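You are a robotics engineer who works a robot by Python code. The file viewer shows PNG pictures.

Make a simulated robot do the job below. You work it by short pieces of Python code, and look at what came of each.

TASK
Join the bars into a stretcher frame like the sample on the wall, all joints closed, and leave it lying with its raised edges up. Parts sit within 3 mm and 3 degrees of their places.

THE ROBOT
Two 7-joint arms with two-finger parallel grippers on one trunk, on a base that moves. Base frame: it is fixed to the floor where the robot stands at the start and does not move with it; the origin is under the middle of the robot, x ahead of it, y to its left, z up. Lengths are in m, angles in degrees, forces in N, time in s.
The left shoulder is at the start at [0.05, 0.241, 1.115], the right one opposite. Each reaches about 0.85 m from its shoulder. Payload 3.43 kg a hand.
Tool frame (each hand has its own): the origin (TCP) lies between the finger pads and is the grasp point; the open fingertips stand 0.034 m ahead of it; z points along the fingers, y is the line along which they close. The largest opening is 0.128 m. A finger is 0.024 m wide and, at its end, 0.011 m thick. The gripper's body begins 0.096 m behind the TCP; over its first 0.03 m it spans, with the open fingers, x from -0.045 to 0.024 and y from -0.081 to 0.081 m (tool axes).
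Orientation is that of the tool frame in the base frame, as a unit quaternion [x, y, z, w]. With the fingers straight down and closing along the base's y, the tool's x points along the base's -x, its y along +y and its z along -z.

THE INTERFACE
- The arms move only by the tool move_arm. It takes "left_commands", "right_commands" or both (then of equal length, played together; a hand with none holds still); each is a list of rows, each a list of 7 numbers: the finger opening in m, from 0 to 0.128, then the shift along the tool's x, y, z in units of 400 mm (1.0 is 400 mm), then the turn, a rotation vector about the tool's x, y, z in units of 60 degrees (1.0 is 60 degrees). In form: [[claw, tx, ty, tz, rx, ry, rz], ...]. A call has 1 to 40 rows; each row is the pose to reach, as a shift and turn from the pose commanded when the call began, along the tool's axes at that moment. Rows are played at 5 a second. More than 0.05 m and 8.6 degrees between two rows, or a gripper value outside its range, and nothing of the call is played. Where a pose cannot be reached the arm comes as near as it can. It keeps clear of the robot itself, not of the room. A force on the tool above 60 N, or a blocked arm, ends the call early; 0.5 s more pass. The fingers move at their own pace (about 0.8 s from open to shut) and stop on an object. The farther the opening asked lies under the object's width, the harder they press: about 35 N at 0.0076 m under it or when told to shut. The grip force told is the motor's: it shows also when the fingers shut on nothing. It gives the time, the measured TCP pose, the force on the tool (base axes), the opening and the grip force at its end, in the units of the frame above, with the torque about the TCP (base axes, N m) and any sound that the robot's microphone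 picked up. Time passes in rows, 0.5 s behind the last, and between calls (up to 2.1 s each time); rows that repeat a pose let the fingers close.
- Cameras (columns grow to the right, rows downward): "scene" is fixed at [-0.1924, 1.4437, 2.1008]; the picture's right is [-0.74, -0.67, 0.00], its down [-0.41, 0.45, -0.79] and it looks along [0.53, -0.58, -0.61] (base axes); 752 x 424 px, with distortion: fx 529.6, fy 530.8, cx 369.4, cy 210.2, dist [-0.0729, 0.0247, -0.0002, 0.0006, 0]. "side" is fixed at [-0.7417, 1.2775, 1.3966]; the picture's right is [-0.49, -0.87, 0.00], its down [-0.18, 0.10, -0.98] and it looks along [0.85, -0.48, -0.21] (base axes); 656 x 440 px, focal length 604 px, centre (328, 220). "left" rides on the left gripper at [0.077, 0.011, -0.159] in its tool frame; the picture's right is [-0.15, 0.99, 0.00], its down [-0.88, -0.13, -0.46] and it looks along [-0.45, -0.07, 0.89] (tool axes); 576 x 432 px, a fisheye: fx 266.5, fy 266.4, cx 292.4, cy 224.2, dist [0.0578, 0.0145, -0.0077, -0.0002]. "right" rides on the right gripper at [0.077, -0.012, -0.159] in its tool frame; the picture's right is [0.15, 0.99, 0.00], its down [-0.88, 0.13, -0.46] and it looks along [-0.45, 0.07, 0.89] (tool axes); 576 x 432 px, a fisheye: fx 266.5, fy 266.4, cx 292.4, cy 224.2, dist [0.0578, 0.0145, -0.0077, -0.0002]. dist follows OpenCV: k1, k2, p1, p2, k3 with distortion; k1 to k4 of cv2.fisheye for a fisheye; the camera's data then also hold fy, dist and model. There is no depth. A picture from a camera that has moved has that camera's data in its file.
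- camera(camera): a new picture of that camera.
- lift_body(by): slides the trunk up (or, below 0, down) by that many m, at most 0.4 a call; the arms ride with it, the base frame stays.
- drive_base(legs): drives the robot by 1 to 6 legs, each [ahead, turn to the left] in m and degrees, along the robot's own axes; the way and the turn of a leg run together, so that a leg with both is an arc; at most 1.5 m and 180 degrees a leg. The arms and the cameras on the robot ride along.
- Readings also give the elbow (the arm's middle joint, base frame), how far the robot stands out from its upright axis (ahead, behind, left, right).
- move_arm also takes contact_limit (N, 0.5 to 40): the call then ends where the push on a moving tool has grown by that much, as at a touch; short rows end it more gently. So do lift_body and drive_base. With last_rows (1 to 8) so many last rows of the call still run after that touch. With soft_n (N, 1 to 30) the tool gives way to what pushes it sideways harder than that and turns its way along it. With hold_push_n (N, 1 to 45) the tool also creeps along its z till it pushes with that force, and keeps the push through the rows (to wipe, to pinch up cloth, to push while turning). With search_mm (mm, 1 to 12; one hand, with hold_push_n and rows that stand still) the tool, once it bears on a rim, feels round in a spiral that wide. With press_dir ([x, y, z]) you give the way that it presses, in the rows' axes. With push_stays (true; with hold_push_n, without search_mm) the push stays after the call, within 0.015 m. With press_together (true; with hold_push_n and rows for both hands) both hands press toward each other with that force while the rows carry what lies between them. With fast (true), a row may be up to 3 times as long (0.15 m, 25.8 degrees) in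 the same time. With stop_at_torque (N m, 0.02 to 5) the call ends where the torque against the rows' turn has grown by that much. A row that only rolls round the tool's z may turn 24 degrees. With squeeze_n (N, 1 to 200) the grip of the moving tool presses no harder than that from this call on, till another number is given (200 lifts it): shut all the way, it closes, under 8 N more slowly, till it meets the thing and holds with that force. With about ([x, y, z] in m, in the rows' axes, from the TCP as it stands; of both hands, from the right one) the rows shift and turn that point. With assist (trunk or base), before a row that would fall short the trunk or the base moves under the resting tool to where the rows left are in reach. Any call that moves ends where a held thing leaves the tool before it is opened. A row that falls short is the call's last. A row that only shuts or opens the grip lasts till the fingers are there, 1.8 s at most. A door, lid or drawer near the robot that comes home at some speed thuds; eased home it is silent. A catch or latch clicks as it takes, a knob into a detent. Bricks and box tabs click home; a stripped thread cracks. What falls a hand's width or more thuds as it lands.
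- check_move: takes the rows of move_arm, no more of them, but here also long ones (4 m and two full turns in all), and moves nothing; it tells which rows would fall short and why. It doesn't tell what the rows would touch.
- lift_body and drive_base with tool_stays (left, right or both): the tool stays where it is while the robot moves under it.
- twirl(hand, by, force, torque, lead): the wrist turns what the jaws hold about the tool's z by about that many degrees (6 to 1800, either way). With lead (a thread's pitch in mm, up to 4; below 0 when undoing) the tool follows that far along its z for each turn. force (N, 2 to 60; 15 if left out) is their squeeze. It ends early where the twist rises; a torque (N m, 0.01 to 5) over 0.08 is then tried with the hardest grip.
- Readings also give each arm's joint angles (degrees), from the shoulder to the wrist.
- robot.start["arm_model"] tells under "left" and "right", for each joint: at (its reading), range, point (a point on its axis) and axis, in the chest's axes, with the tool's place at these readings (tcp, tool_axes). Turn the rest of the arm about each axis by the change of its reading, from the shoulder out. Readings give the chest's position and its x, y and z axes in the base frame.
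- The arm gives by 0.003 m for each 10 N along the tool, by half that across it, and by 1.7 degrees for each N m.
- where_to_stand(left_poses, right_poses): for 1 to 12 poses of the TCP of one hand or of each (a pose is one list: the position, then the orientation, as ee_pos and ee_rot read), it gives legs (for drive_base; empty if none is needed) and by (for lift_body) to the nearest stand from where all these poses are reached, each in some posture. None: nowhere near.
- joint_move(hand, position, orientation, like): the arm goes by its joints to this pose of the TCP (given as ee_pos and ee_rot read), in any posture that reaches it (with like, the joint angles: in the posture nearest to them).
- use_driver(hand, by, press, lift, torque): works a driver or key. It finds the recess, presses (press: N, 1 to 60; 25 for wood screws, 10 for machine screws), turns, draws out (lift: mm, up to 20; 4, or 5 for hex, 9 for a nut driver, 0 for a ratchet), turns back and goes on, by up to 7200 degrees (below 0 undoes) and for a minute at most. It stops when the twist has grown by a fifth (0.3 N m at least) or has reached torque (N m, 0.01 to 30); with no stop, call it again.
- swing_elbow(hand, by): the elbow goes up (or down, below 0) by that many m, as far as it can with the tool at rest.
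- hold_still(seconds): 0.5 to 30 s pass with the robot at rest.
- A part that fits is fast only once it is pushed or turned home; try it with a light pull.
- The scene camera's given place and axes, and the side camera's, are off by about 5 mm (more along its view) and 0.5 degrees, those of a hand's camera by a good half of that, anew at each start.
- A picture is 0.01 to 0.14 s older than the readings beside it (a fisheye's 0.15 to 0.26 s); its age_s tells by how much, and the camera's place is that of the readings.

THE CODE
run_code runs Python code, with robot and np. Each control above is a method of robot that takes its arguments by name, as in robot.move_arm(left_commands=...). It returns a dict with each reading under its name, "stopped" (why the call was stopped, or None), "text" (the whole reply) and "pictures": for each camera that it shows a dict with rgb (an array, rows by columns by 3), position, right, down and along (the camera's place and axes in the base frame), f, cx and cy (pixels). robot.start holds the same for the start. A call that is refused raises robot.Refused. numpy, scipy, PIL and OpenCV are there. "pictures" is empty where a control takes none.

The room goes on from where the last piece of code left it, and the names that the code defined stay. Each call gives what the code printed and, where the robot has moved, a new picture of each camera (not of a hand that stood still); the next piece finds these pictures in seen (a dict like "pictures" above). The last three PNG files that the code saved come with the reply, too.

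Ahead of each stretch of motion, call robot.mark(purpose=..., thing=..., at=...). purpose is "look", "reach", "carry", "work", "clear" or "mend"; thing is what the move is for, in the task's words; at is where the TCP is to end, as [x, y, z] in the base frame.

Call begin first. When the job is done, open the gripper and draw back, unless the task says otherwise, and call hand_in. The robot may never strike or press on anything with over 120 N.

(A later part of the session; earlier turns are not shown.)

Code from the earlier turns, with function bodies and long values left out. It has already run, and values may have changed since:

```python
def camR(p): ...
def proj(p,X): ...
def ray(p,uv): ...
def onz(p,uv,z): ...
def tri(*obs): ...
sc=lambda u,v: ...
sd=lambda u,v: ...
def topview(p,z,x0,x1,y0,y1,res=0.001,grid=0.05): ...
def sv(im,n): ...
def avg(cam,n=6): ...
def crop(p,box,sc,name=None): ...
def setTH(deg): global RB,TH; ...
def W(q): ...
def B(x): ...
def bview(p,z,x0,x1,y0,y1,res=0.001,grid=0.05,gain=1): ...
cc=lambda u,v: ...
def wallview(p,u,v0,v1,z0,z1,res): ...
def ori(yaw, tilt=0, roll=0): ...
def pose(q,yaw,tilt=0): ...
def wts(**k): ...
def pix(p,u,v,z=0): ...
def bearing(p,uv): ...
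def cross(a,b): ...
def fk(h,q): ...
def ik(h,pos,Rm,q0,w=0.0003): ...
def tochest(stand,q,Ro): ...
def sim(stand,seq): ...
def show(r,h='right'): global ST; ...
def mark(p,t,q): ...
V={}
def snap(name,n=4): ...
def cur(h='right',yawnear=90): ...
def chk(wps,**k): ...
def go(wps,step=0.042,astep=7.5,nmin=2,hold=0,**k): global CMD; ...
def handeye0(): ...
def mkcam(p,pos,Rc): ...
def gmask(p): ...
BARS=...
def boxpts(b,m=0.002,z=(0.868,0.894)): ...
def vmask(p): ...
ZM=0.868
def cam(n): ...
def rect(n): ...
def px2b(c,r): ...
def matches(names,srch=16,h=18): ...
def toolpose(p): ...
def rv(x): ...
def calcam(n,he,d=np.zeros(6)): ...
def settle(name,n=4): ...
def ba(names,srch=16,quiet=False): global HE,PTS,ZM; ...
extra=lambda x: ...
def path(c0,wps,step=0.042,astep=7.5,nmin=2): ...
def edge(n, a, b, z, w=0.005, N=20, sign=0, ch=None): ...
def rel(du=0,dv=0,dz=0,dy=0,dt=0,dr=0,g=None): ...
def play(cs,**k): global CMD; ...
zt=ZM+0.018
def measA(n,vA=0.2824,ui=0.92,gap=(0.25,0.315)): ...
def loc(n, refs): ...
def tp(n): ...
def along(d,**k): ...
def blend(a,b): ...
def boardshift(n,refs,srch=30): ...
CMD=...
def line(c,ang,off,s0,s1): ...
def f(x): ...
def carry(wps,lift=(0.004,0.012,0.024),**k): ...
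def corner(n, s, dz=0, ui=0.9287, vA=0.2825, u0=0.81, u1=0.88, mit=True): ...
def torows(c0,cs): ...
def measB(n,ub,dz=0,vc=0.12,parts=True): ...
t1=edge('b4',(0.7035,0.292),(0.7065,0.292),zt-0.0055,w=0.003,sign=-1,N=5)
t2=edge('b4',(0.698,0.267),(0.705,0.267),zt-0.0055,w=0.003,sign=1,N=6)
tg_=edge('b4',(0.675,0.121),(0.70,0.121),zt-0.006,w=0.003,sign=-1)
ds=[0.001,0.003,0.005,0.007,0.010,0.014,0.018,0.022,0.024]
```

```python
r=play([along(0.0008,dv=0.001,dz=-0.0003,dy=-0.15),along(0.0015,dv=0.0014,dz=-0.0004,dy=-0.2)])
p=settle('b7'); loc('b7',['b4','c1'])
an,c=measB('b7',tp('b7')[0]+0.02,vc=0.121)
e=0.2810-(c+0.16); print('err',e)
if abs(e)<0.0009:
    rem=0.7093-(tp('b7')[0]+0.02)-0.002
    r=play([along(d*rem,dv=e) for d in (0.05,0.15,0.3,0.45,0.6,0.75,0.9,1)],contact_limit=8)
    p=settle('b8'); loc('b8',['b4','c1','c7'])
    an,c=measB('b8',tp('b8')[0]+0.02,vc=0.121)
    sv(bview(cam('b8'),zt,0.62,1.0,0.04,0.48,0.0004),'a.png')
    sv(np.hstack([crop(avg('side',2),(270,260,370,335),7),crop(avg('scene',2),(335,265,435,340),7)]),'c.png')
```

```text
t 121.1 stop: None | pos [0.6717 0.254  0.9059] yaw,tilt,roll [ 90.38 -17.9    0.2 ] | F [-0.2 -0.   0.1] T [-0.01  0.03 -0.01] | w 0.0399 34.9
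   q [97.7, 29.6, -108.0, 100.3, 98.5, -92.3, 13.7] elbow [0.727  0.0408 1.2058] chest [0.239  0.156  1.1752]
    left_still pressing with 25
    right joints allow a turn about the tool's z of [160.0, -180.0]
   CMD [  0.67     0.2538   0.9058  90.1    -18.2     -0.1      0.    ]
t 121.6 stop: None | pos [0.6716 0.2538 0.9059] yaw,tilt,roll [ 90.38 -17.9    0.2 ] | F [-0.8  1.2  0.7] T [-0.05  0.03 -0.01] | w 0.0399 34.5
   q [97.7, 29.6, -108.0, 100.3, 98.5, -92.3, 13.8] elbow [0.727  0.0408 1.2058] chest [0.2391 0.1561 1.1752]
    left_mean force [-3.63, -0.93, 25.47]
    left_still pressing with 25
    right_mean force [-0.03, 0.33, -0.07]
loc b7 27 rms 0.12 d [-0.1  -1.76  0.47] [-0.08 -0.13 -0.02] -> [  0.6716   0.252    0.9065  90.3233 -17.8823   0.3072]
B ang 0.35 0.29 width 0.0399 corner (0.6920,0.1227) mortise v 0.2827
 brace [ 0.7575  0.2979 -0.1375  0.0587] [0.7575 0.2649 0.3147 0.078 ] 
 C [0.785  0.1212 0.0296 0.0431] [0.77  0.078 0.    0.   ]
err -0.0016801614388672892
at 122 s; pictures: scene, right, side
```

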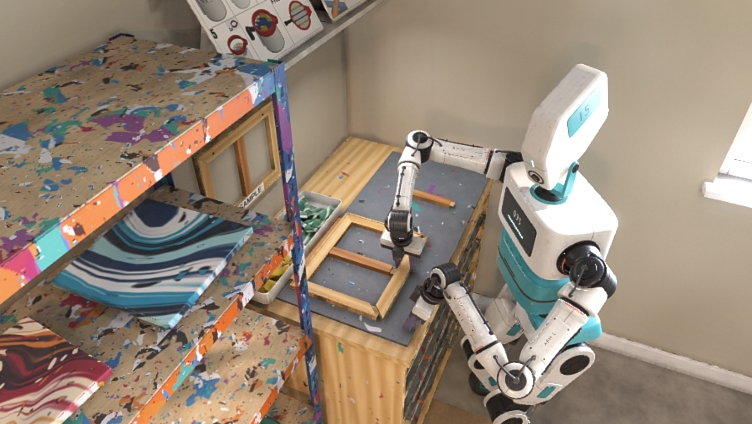

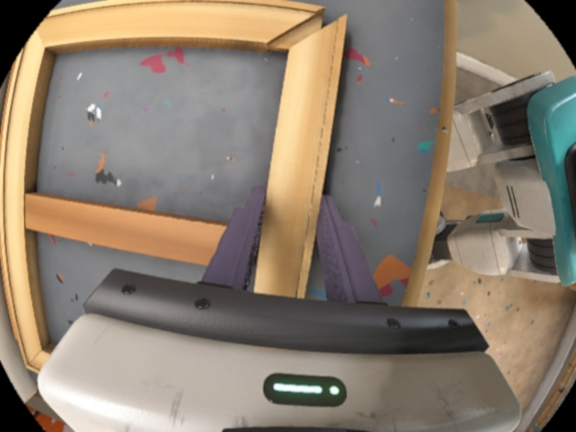

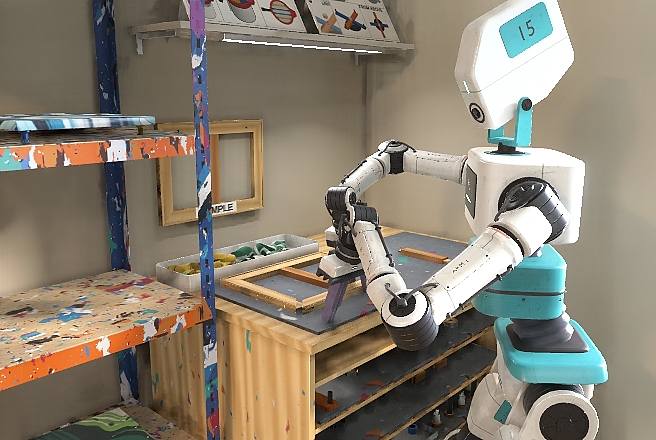

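```python
r=play([along(d,dv=-0.0013,dy=-0.2) for d in (0.0003,0.001,0.002,0.0035,0.0055,0.008,0.011,0.0135,0.015)],contact_limit=8)
p=settle('b8'); loc('b8',['b4','c1','c7'])
an,c=measB('b8',tp('b8')[0]+0.02,vc=0.121)
sv(bview(cam('b8'),zt,0.62,1.0,0.04,0.48,0.0004),'a.png')
sv(np.hstack([crop(avg('side',2),(270,260,370,335),7),crop(avg('scene',2),(335,255,435,330),7)]),'c.png')
```

```text
t 123.9 stop: None | pos [0.6873 0.2514 0.9056] yaw,tilt,roll [ 89.8  -17.65   0.25] | F [-0.8  0.7 -0.2] T [-0.09  0.1   0.02] | w 0.0399 34.8
   q [97.5, 30.5, -108.0, 98.4, 98.1, -92.6, 11.5] elbow [0.7275 0.0347 1.2059] chest [0.239  0.156  1.1752]
    left_still pressing with 25
    right joints allow a turn about the tool's z of [160.0, -180.0]
   CMD [  0.685    0.2525   0.9058  89.9    -18.2     -0.1      0.    ]
t 124.4 stop: None | pos [0.6873 0.2514 0.9056] yaw,tilt,roll [ 89.8  -17.65   0.25] | F [ 0.7  0.3 -0.1] T [-0.01  0.04  0.  ] | w 0.0399 35.1
   q [97.5, 30.5, -108.0, 98.4, 98.0, -92.6, 11.6] elbow [0.7275 0.0347 1.2059] chest [0.239  0.156  1.1752]
    left_mean force [-3.88, -0.76, 24.95]
    left_still pressing with 25
    right_mean force [-0.56, -0.54, 0.43]
loc b8 19 rms 0.1 d [-0.98 -1.85  1.16] [-0.15  0.01 -0.02] -> [  0.6862   0.2498   0.9066  89.8231 -17.8289   0.2494]
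B ang -0.19 -0.20 width 0.0401 corner (0.7054,0.1201) mortise v 0.2801
 brace [0.7575 0.2972 0.275  0.0994] [0.7575 0.2644 0.9387 0.2174] 
 C [0.785  0.1208 0.1769 0.0404] [0.77   0.0802 0.0568 2.137 ]
at 124 s; pictures: scene, right, side, a.png, c.png
```

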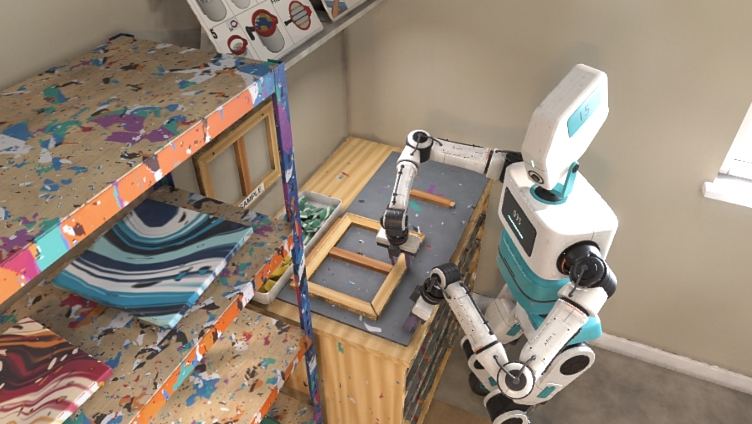

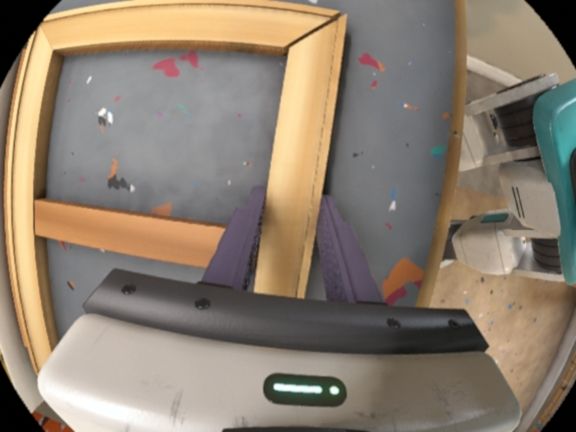

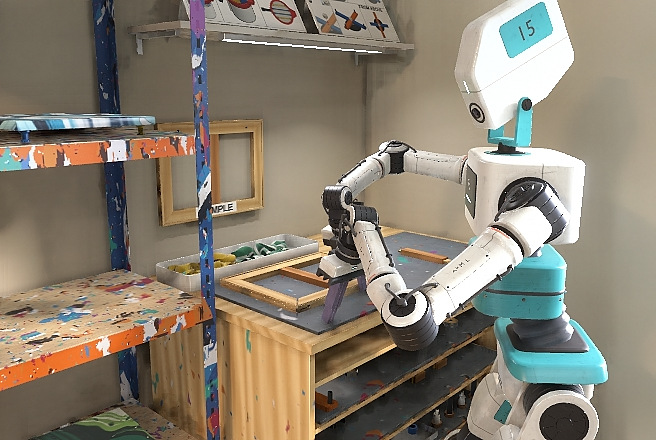

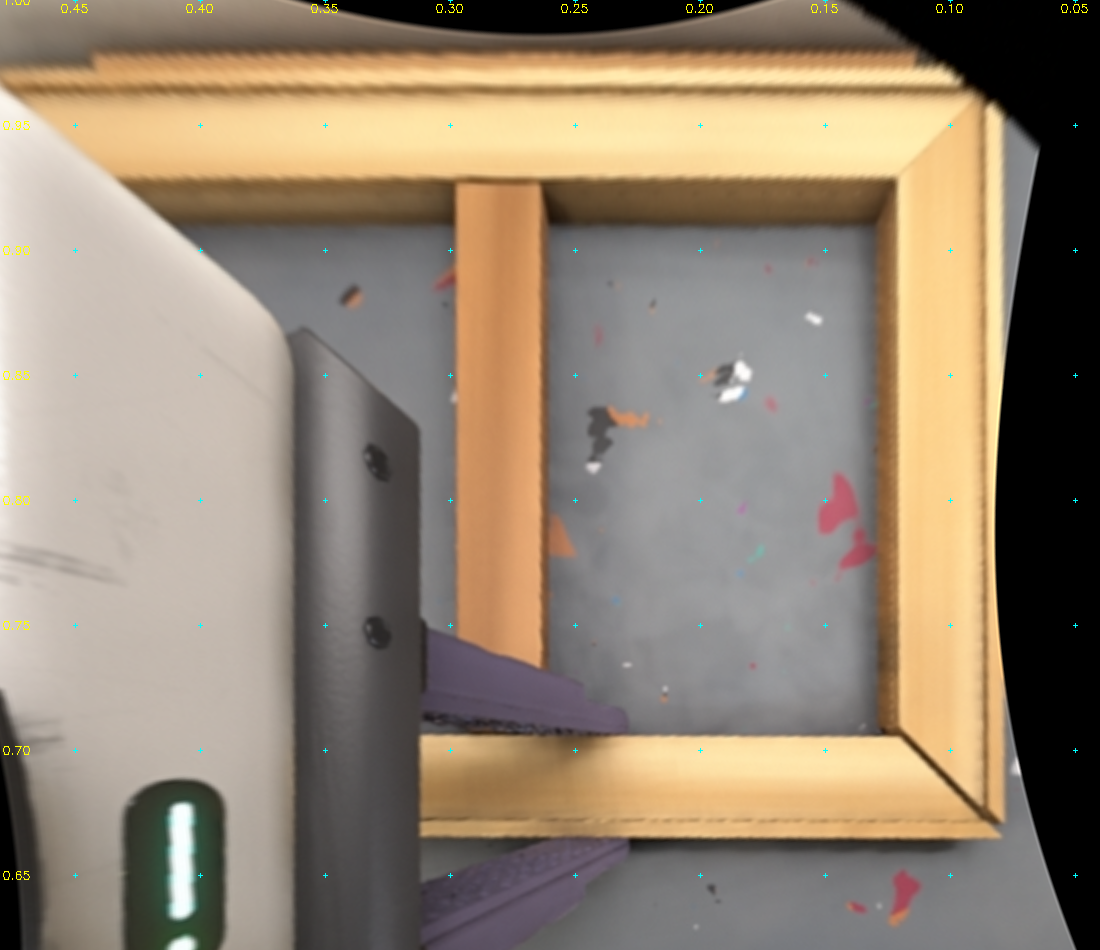

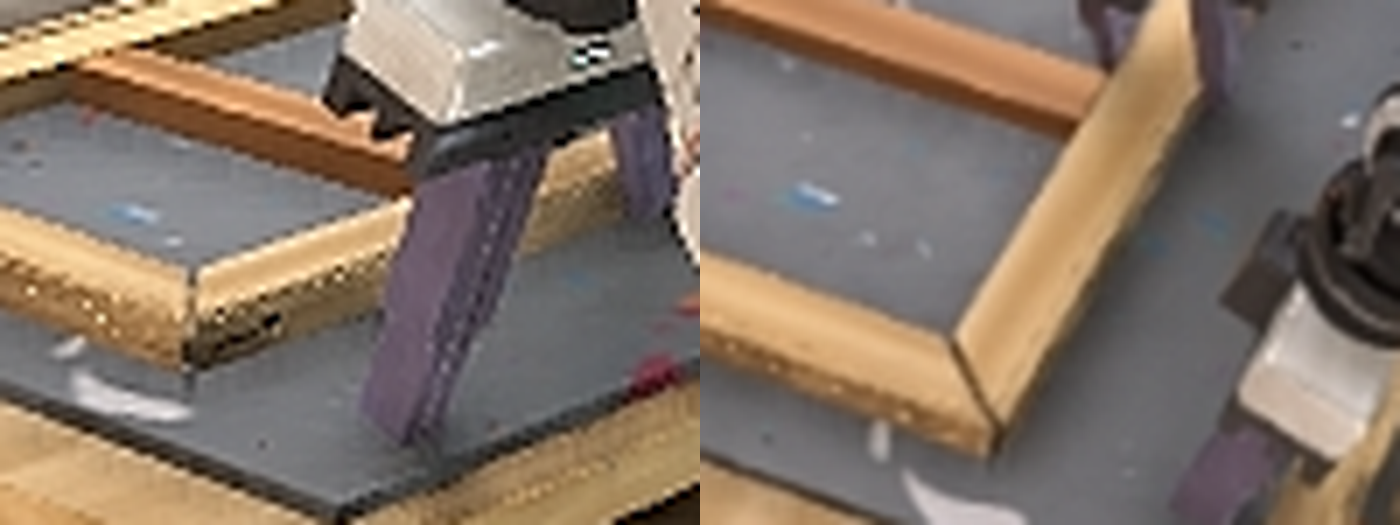

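```python
C0=CMD.copy()
r=play([along(0.0095*f,dv=0.0008*min(1,3*f),dy=0.2*min(1,3*f)) for f in np.arange(1,7)/6],contact_limit=17)
p=settle('b9'); loc('b9',['b4','c1','c7'])
an,c=measB('b9',tp('b9')[0]+0.02,vc=0.121)
sv(bview(cam('b9'),zt,0.62,1.0,0.04,0.48,0.0004),'a.png')
sv(np.hstack([crop(avg('side',2),(270,260,370,335),7),crop(avg('scene',2),(335,255,435,330),7)]),'c.png')
```

```text
t 125.9 stop: None | pos [0.6912 0.2538 0.9064] yaw,tilt,roll [ 90.34 -17.87  -0.53] | F [-9.6 -2.2  1.4] T [ 0.24  0.15 -0.03] | w 0.0399 34.9
   q [97.2, 30.5, -107.8, 96.7, 98.4, -92.8, 9.5] elbow [0.7269 0.0351 1.1998] chest [0.2373 0.1565 1.1745]
    left_still pressing with 25
    right joints allow a turn about the tool's z of [160.0, -180.0]
   CMD [  0.6945   0.2533   0.9058  90.1    -18.2     -0.1      0.    ]
t 126.4 stop: None | pos [0.6912 0.2538 0.9064] yaw,tilt,roll [ 90.34 -17.87  -0.53] | F [-10.8  -2.3   0.3] T [ 0.21  0.16 -0.03] | w 0.0399 35.1
   q [97.2, 30.5, -107.8, 96.7, 98.4, -92.8, 9.5] elbow [0.7269 0.0351 1.1998] chest [0.2374 0.1564 1.1745]
    left_mean force [-2.31, 0.24, 23.75]
    left_still pressing with 25
    right_mean force [-9.69, -4.72, 1.2]
loc b9 21 rms 0.13 d [-0.08 -2.51  0.12] [-0.05  0.02 -0.03] -> [  0.6909   0.2511   0.9068  90.3725 -17.8783  -0.5319]
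B ang 0.14 0.09 width 0.0400 corner (0.7105,0.1226) mortise v 0.2826
 brace [ 0.7575  0.2975 -0.0262  0.0548] [0.7575 0.2645 1.0497 0.2737] 
 C [0.785  0.1207 0.1499 0.0588] [ 0.77    0.0786 -0.8792  0.7165]
at 126 s; pictures: scene, right, side, a.png, c.png
```

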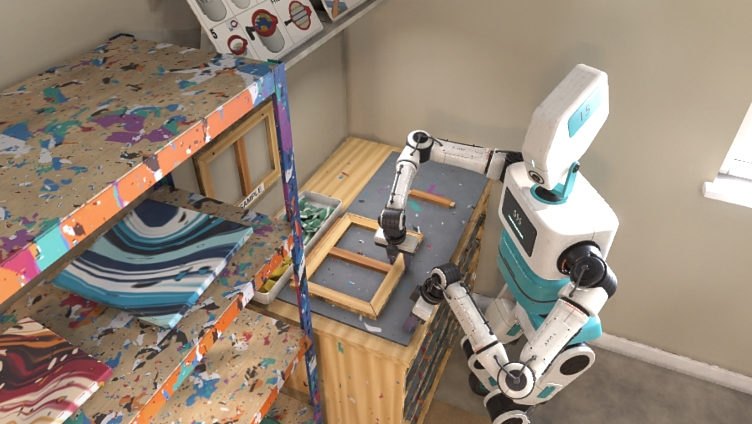

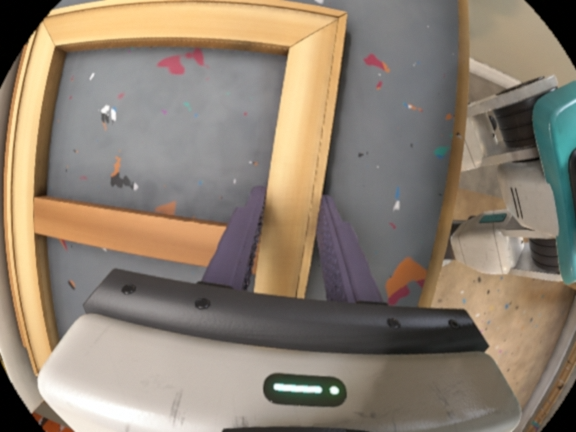

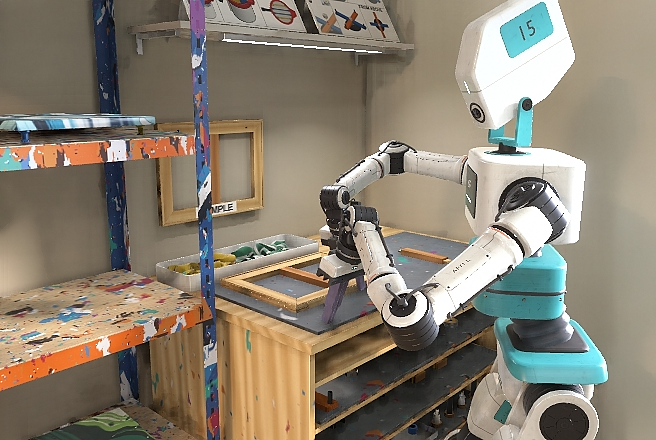

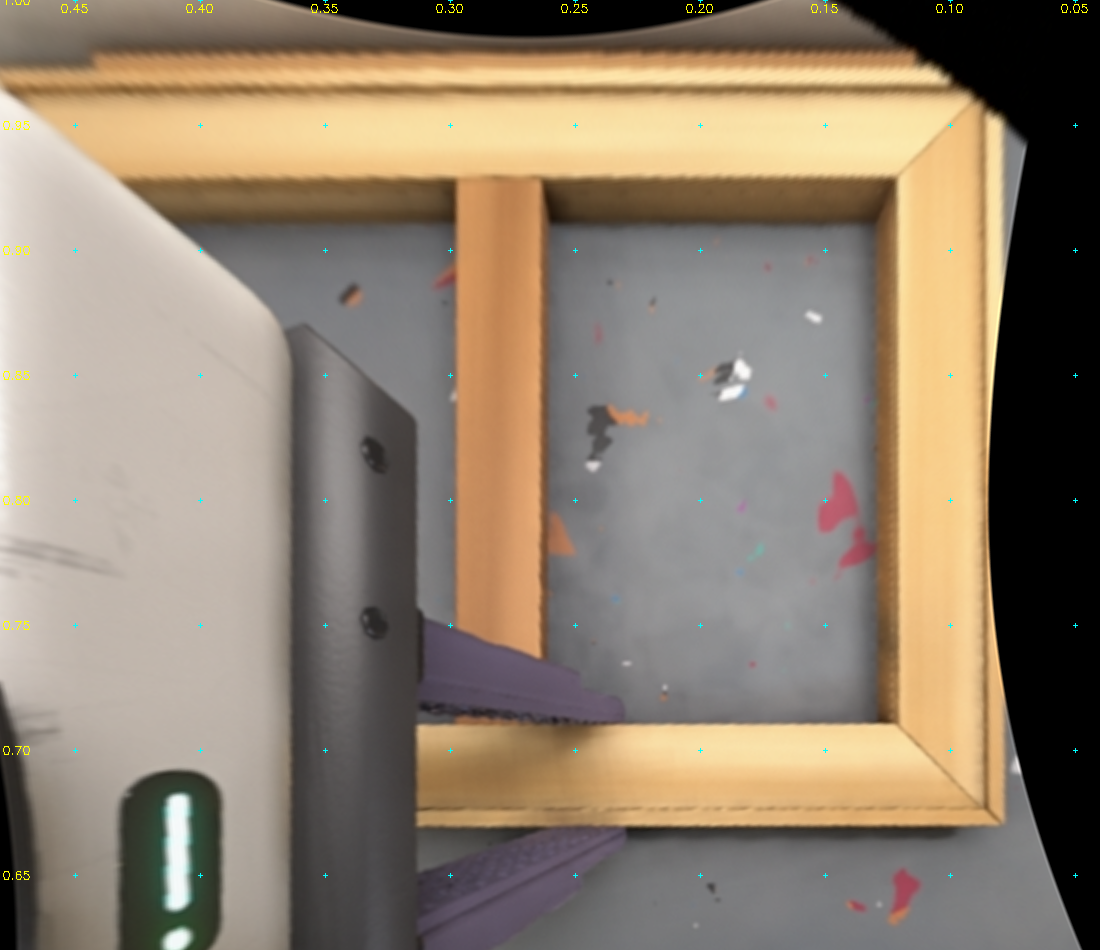

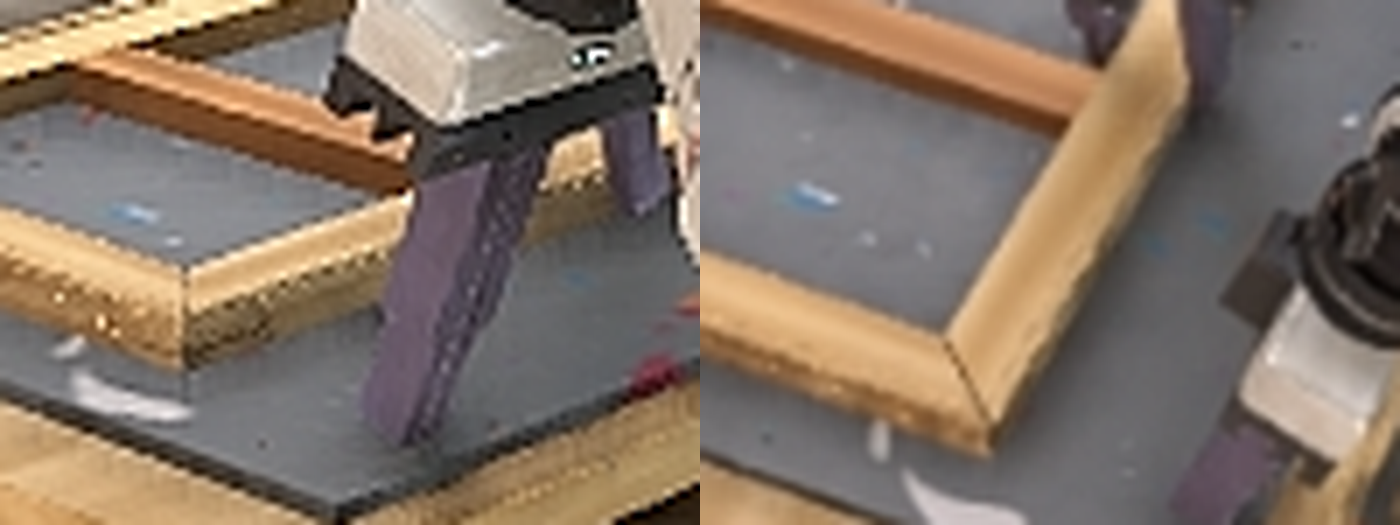

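```python
C1=CMD.copy()
r=play([along(-d,dz=-0.0002) for d in (0.0035,0.0065,0.0085,0.0098)])
p=settle('b10'); loc('b10',['b4','c1','c7'])
an,c=measB('b10',tp('b10')[0]+0.02,vc=0.121)
for n in('b9','b10'): print('A',edge(n,(0.928,0.135),(0.928,0.25),zt,w=0.005,sign=-1),edge(n,(0.928,0.31),(0.928,0.41),zt,w=0.005,sign=-1))
sv(bview(cam('b10'),zt,0.62,1.0,0.04,0.48,0.0004),'a.png')
```

```text
t 127.6 stop: None | pos [0.6866 0.2531 0.9052] yaw,tilt,roll [ 90.05 -17.91   0.25] | F [ 0.  -0.6  0.6] T [ 0.15 -0.02 -0.09] | w 0.0399 34.8
   q [97.2, 30.0, -107.7, 97.8, 98.1, -92.9, 11.4] elbow [0.7277 0.0392 1.2064] chest [0.2387 0.1568 1.1736]
    left_still pressing with 25
    right joints allow a turn about the tool's z of [160.0, -180.0]
   CMD [  0.6847   0.2533   0.9056  90.1    -18.2     -0.1      0.    ]
t 128.1 stop: None | pos [0.6866 0.2532 0.9052] yaw,tilt,roll [ 90.05 -17.91   0.25] | F [-0.3  0.4  0.4] T [ 0.13  0.   -0.07] | w 0.0399 35.5
   q [97.2, 30.0, -107.7, 97.8, 98.1, -92.9, 11.4] elbow [0.7277 0.0392 1.2064] chest [0.2387 0.1568 1.1736]
    left_mean force [-4.27, -0.62, 25.6]
    left_still pressing with 25
    right_mean force [0.81, -0.16, 0.93]
loc b10 20 rms 0.13 d [-0.97 -1.48  1.04] [-0.11  0.06 -0.09] -> [  0.6857   0.252    0.9066  89.9365 -18.0028   0.1725]
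B ang -0.11 -0.12 width 0.0401 corner (0.7051,0.1223) mortise v 0.2823
 brace [ 0.7575  0.2981 -0.3094  0.0969] [0.7575 0.2649 0.4312 0.1495] 
 C [0.785  0.1208 0.1499 0.0495] [ 0.77    0.0784 -0.752   0.498 ]
A [ 0.9295  0.1925 90.1018  0.1773] [ 0.9291  0.36   90.0049  0.2667]
A [ 0.9294  0.1925 90.1341  0.1447] [ 0.9292  0.36   90.0483  0.3144]
at 128 s; pictures: scene, right, side, a.png
```

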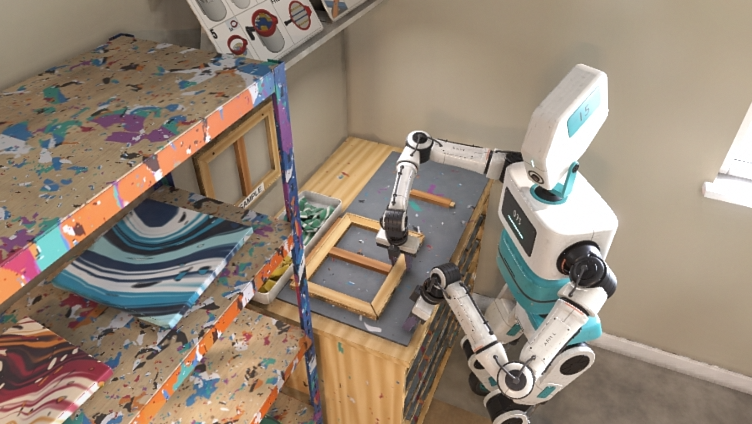

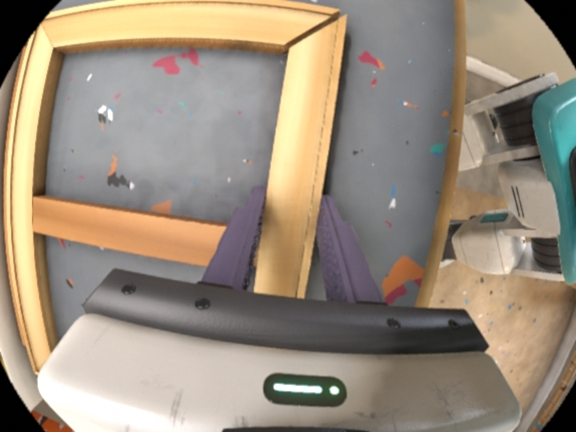

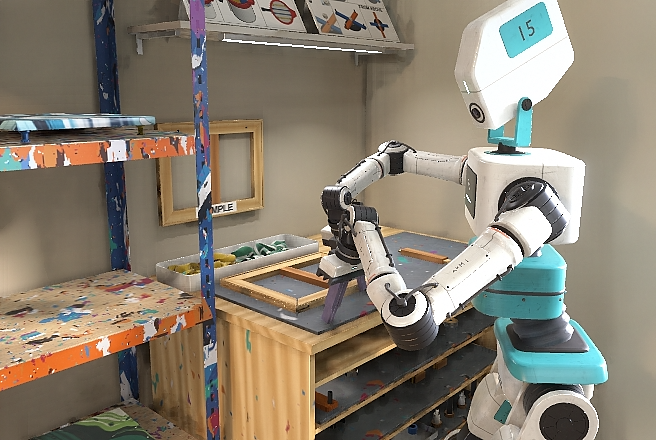

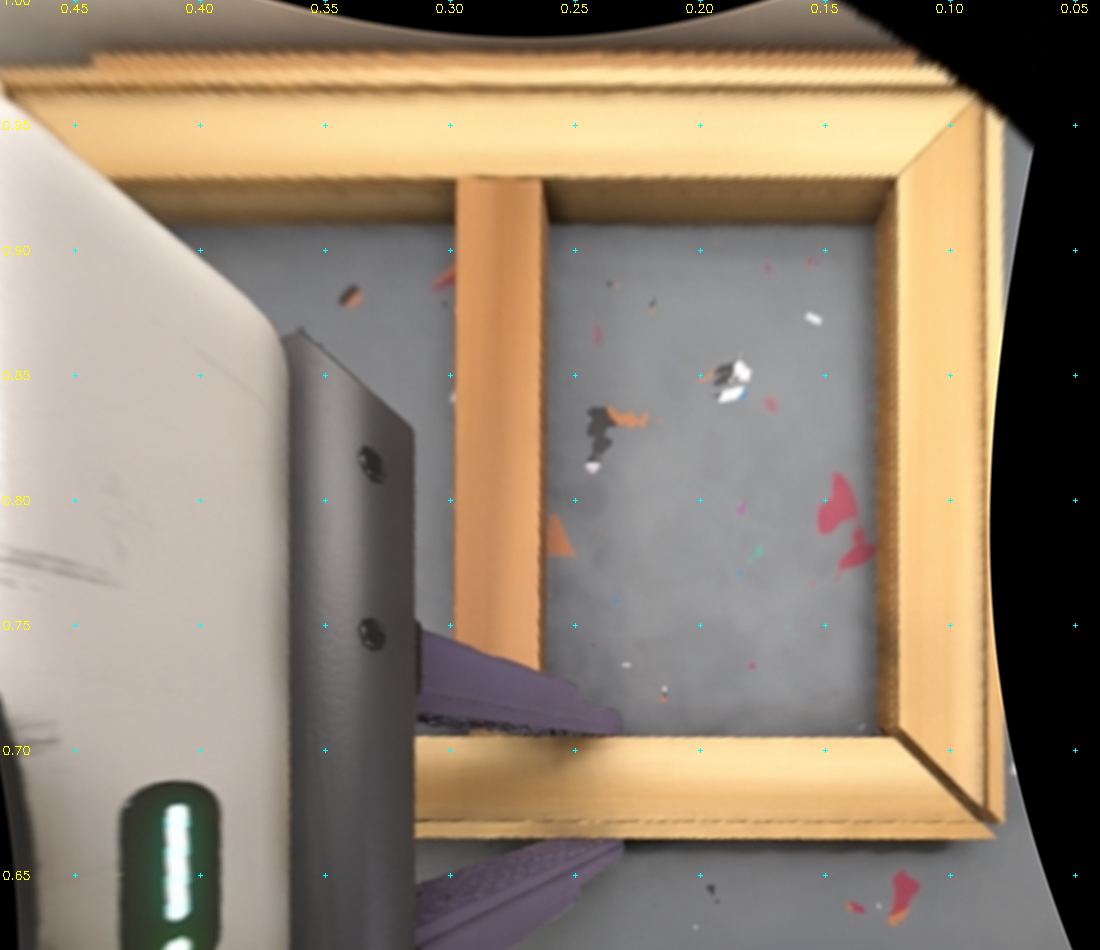

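```python
for n in('b4','b5','b6','b7','b8','b9','b10'):
    a1=edge(n,(0.929,0.135),(0.929,0.25),zt,w=0.004,sign=-1,N=40); a2=edge(n,(0.929,0.31),(0.929,0.41),zt,w=0.004,sign=-1,N=40)
    c1=edge(n,(0.72,0.121),(0.78,0.121),zt,w=0.003,sign=-1); c2=edge(n,(0.86,0.121),(0.92,0.121),zt,w=0.003,sign=-1)
    print(n,'A u %.4f %.4f  C v rear %.4f front %.4f'%(a1[0],a2[0],c1[1],c2[1]))
sv(np.hstack([crop(V[n],(280,10,350,90),6) for n in('d7','d8','d9')]),'a.png')
```

```text
b4 A u 0.9293 0.9291  C v rear 0.1213 front 0.1214
b5 A u 0.9293 0.9291  C v rear 0.1213 front 0.1214
b6 A u 0.9293 0.9291  C v rear 0.1203 front 0.1209
b7 A u 0.9293 0.9291  C v rear 0.1212 front 0.1212
b8 A u 0.9292 0.9291  C v rear 0.1207 front 0.1211
b9 A u 0.9295 0.9292  C v rear 0.1206 front 0.1211
b10 A u 0.9294 0.9293  C v rear 0.1207 front 0.1210
at 128 s; pictures: a.png
```

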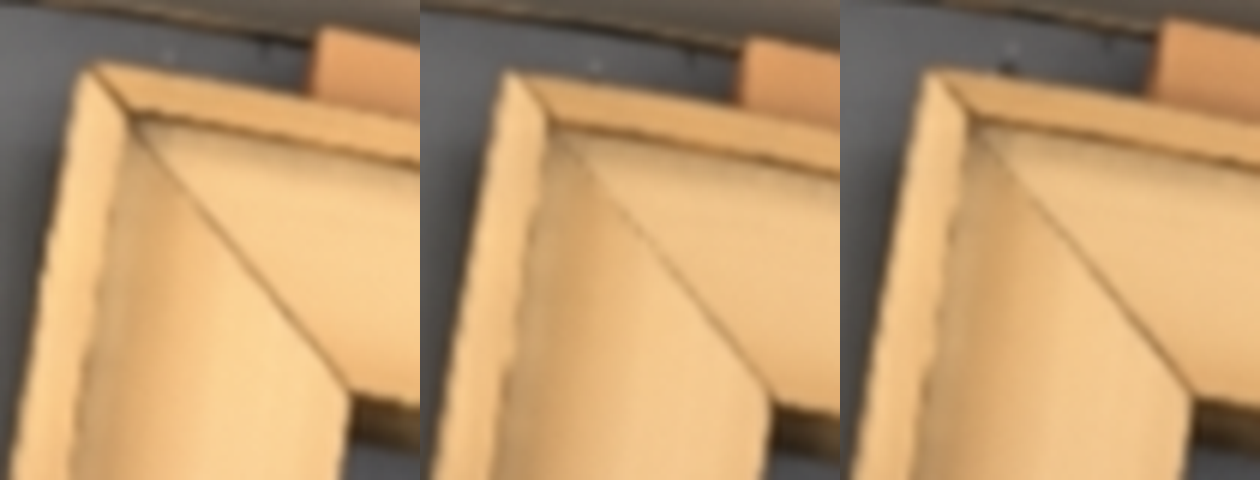

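```python
mark('work','second long bar',[0.690,0.2505,0.9065])
C0=CMD.copy()
cs=[along(d,dv=-0.0013-0.08*max(0,d-0.0047),dz=0.0002,dr=110*max(0,d-0.0047)) for d in (0.0015,0.003,0.005,0.007,0.009,0.011,0.0125,0.0138)]
r=play(cs,contact_limit=24)
p=settle('b11'); loc('b11',['b4','c1','c7'])
an,c=measB('b11',tp('b11')[0]+0.02,vc=0.121)
sv(bview(cam('b11'),zt,0.62,1.0,0.04,0.48,0.0004),'a.png')
sv(np.hstack([crop(avg('side',2),(270,260,370,335),7),crop(avg('scene',2),(335,255,435,330),7)]),'c.png')
```

```text
t 129.9 stop: None | pos [0.6915 0.2504 0.9051] yaw,tilt,roll [ 90.71 -18.17  -0.23] | F [-17.9  -1.6   1.4] T [ 0.05  0.41 -0.01] | w 0.0399 35.2
   q [97.8, 30.4, -108.7, 97.0, 98.5, -92.5, 9.3] elbow [0.7269 0.0368 1.2061] chest [0.237  0.1562 1.1753]
    left_still pressing with 25
    right joints allow a turn about the tool's z of [160.0, -180.0]
   CMD [  0.6985   0.2513   0.9058  90.1    -18.2      0.901    0.    ]
t 130.4 stop: None | pos [0.6915 0.2504 0.9051] yaw,tilt,roll [ 90.8  -18.19  -0.24] | F [-18.7  -1.1   0.6] T [0.02 0.4  0.07] | w 0.0399 35.2
   q [97.7, 30.4, -108.7, 96.9, 98.5, -92.5, 9.2] elbow [0.7269 0.0368 1.2061] chest [0.237  0.1561 1.1753]
    left_mean force [-0.41, 0.3, 24.47]
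    left_still pressing with 25
    right_mean force [-17.3, -6.07, 0.63]
loc b11 19 rms 0.09 d [-0.75 -1.28  1.25] [-0.06 -0.04 -0.04] -> [  0.691    0.2494   0.9065  90.7026 -18.1967  -0.2251]
B ang 0.57 0.52 width 0.0399 corner (0.7117,0.1207) mortise v 0.2807
 brace [0.7575 0.2968 0.2194 0.0852] [0.7575 0.2639 1.7333 0.4285] 
 C [0.785  0.1194 0.4703 0.0631] [ 0.77    0.0785 -0.6591  0.2598]
at 130 s; pictures: scene, right, side, a.png, c.png
```

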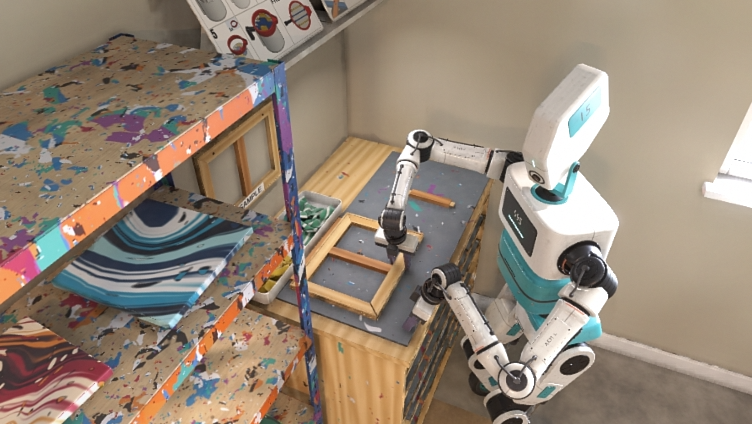

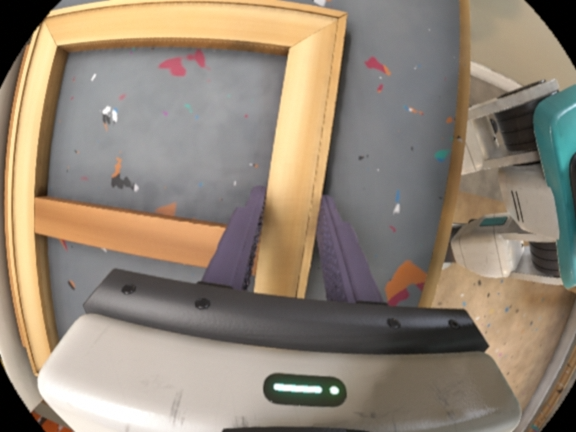

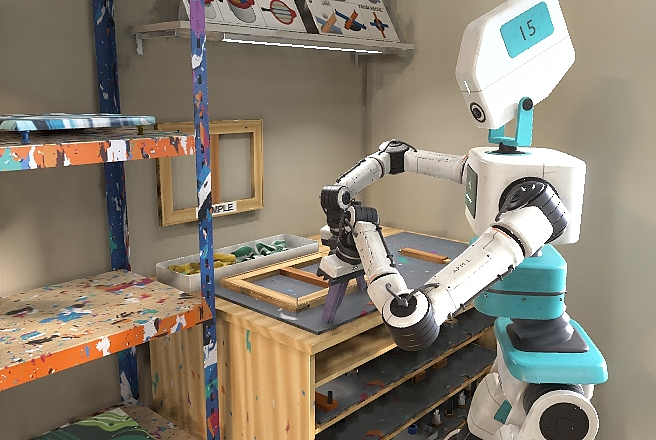

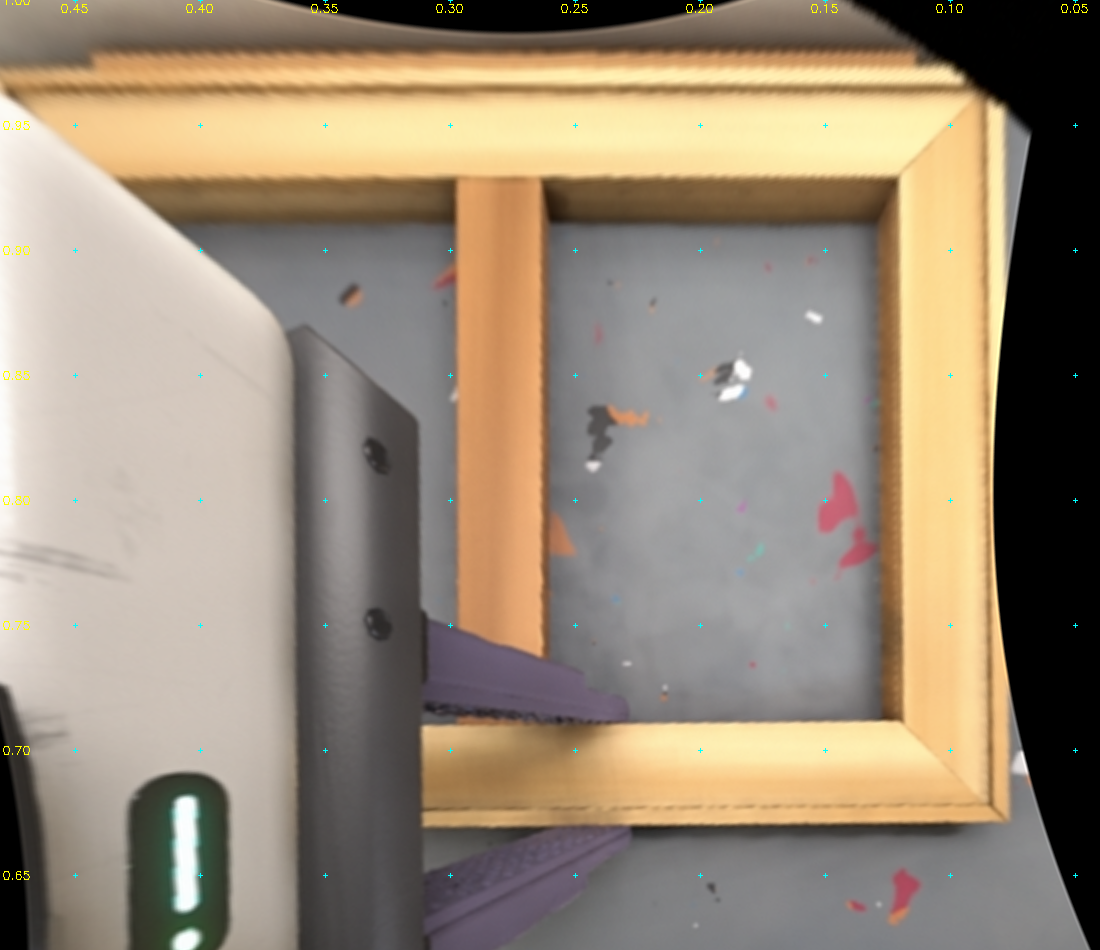

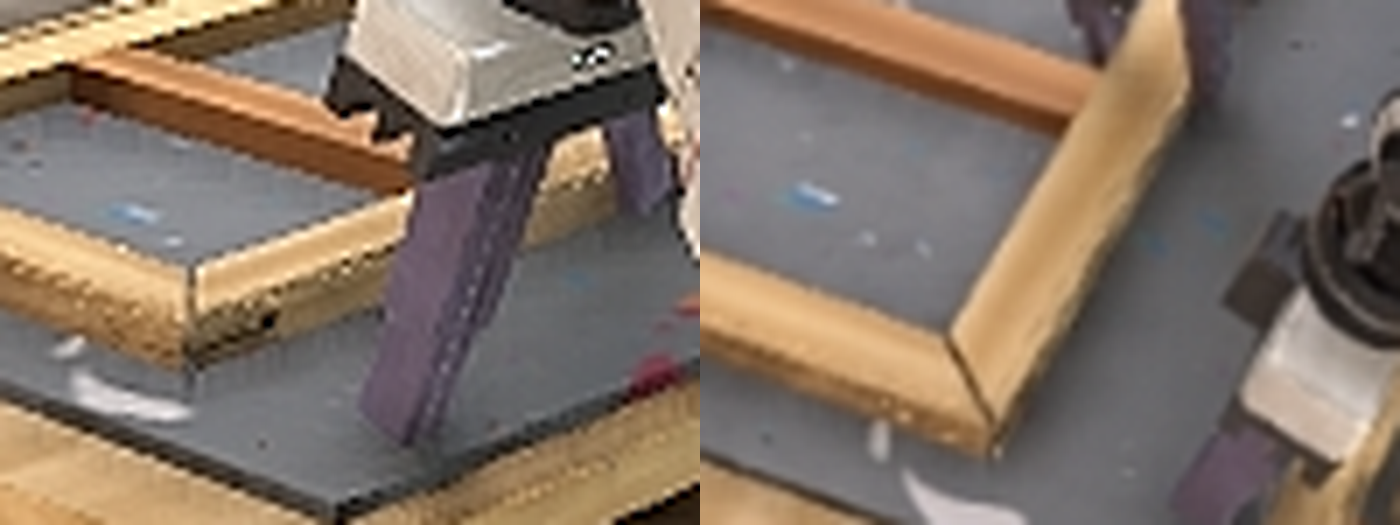

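```python
tg=np.array([0.6912,0.2524,0.9058,89.92,-18.2,0.1,0.0])
r=play([CMD+(tg-CMD)*f for f in(0.4,0.75,1)])
p=settle('b12'); loc('b12',['b4','c1','c7'])
an,c=measB('b12',tp('b12')[0]+0.02,vc=0.121)
sv(np.hstack([crop(avg('side',2),(270,260,370,335),7),crop(avg('scene',2),(335,255,435,330),7)]),'c.png')
```

```text
t 131.5 stop: None | pos [0.6911 0.2506 0.905 ] yaw,tilt,roll [ 90.34 -18.05   0.02] | F [-3.6 -1.2  0.5] T [0.04 0.04 0.13] | w 0.0399 34.8
   q [97.7, 30.3, -108.5, 97.2, 98.3, -92.6, 10.0] elbow [0.7269 0.0368 1.2061] chest [0.2382 0.1552 1.174 ]
    left_still pressing with 25
    right joints allow a turn about the tool's z of [160.0, -180.0]
   CMD [  0.6912   0.2524   0.9058  89.92   -18.2      0.1      0.    ]
t 132.0 stop: None | pos [0.6912 0.2507 0.905 ] yaw,tilt,roll [ 90.34 -18.05   0.02] | F [-3.5 -0.1  0.3] T [0.01 0.08 0.13] | w 0.0399 35.2
   q [97.7, 30.3, -108.5, 97.3, 98.3, -92.6, 10.0] elbow [0.7269 0.0368 1.2061] chest [0.2381 0.1555 1.174 ]
    left_mean force [-2.56, -0.16, 24.66]
    left_still pressing with 25
    right_mean force [-3.5, -1.07, 0.26]
loc b12 20 rms 0.09 d [-0.33 -1.33  1.5 ] [-0.09 -0.   -0.08] -> [  0.6907   0.2497   0.9065  90.3484 -18.2142   0.0403]
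B ang 0.31 0.23 width 0.0400 corner (0.7109,0.1207) mortise v 0.2807
 brace [0.7575 0.297  0.1903 0.1077] [0.7575 0.264  1.5348 0.2487] 
 C [0.785  0.1193 0.4244 0.0672] [ 0.77    0.0796 -0.0159  1.9716]
at 132 s; pictures: scene, side, c.png
```

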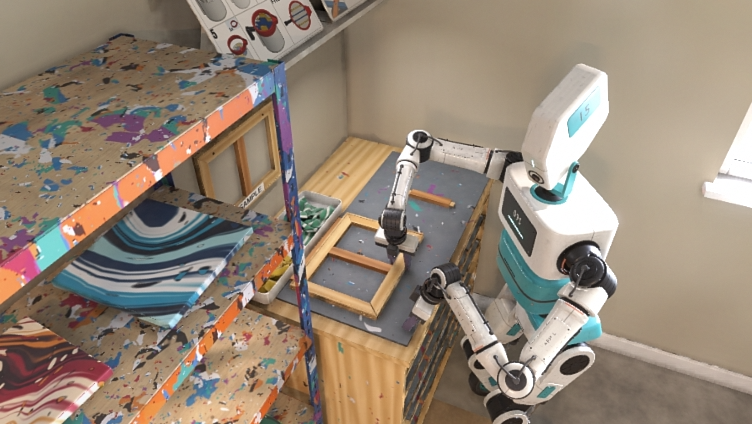

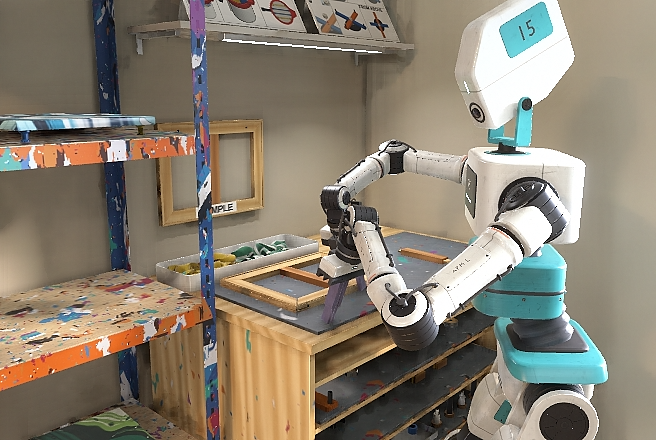

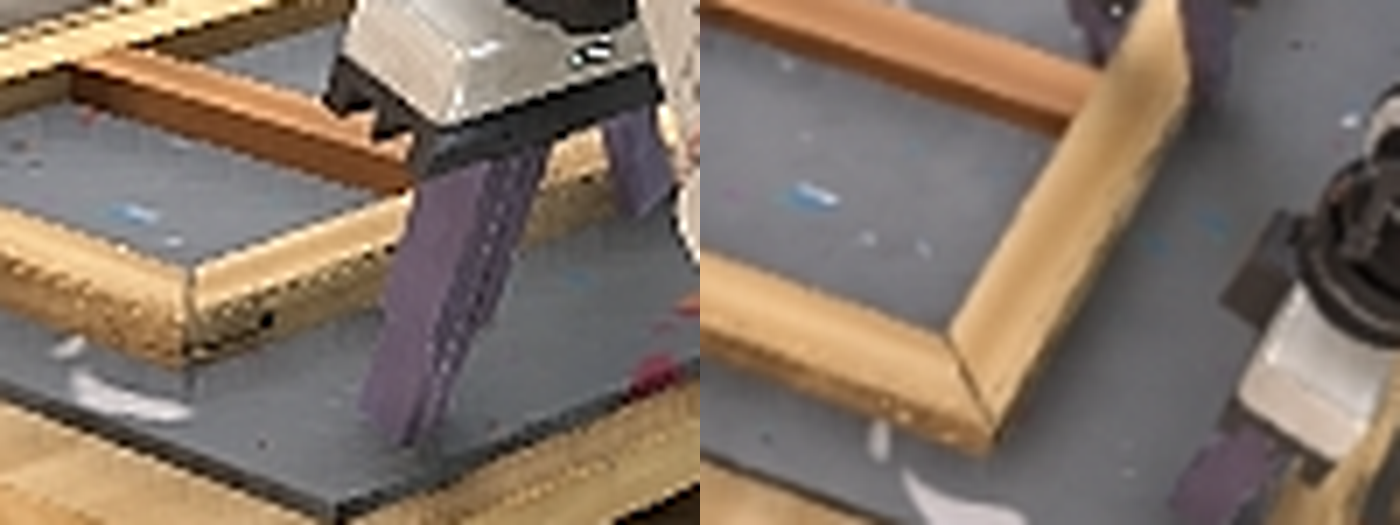

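```python
mark('clear','second long bar',[0.76,0.2,1.02])
r=play([rel(-0.0012,0,0,-0.1,g=0.064)])
l=[rel(0,0,0.012),rel(0,0,0.032)]
r=play(l+list(path(l[-1],[[0.696,0.247,0.96,97,-17,0,0.064],[0.76,0.2,1.02,180,-10,0,0.0]])))
BARS['B']=(0.69,0.281,90,0.40,0.042)
p=settle('f1',8); loc('f1',['b4','c1','c7','e10','d2'])
sv(bview(cam('f1'),zt,0.63,1.0,0.04,0.52,0.00036),'a.png')
```

```text
t 132.7 stop: None | pos [0.6913 0.2514 0.906 ] yaw,tilt,roll [ 89.83 -17.95   0.03] | F [-0.1  0.6  0.7] T [-0.03 -0.01 -0.03] | w 0.0638 0.1
   q [97.7, 30.3, -108.4, 97.1, 98.3, -92.6, 10.4] elbow [0.7269 0.0368 1.2061] chest [0.2385 0.1555 1.174 ]
    left_still pressing with 25
    right joints allow a turn about the tool's z of [160.0, -180.0]
   CMD [  0.69     0.2524   0.9058  89.82   -18.2      0.1      0.064 ]
t 136.5 stop: None | pos [0.7608 0.1985 1.0212] yaw,tilt,roll [-179.83  -10.28    0.36] | F [ 0.5 -0.1 -0.5] T [-0.03  0.04  0.02] | w 0.0002 24.3
   q [109.9, 55.2, -99.6, 112.5, 92.7, -92.2, -88.4] elbow [ 0.7126 -0.0991  1.2343] chest [0.2383 0.1568 1.1739]
    left_still pressing with 25
    right joints allow a turn about the tool's z of [260.0, -80.0]
   CMD [  0.76   0.2    1.02 180.   -10.     0.     0.  ]
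t 137.0 stop: None | pos [0.7607 0.1986 1.0208] yaw,tilt,roll [-179.83  -10.28    0.36] | F [ 0.7 -0.   0.2] T [ 0.   -0.03  0.02] | w 0.0002 24.7
   q [109.8, 55.2, -99.6, 112.5, 92.7, -92.2, -88.3] elbow [ 0.7126 -0.0991  1.2343] chest [0.2385 0.1568 1.174 ]
    left_mean force [-3.55, 0.19, 25.43]
    left_still pressing with 25
    right_mean force [0.07, -0.13, 0.24]
loc f1 57 rms 0.24 d [ 0.29 -0.4   0.52] [-0.03 -0.01 -0.03] -> [  0.7608   0.1988   1.0212 180.0922 -10.3268   0.3315]
at 137 s; pictures: scene, right, side, a.png
```

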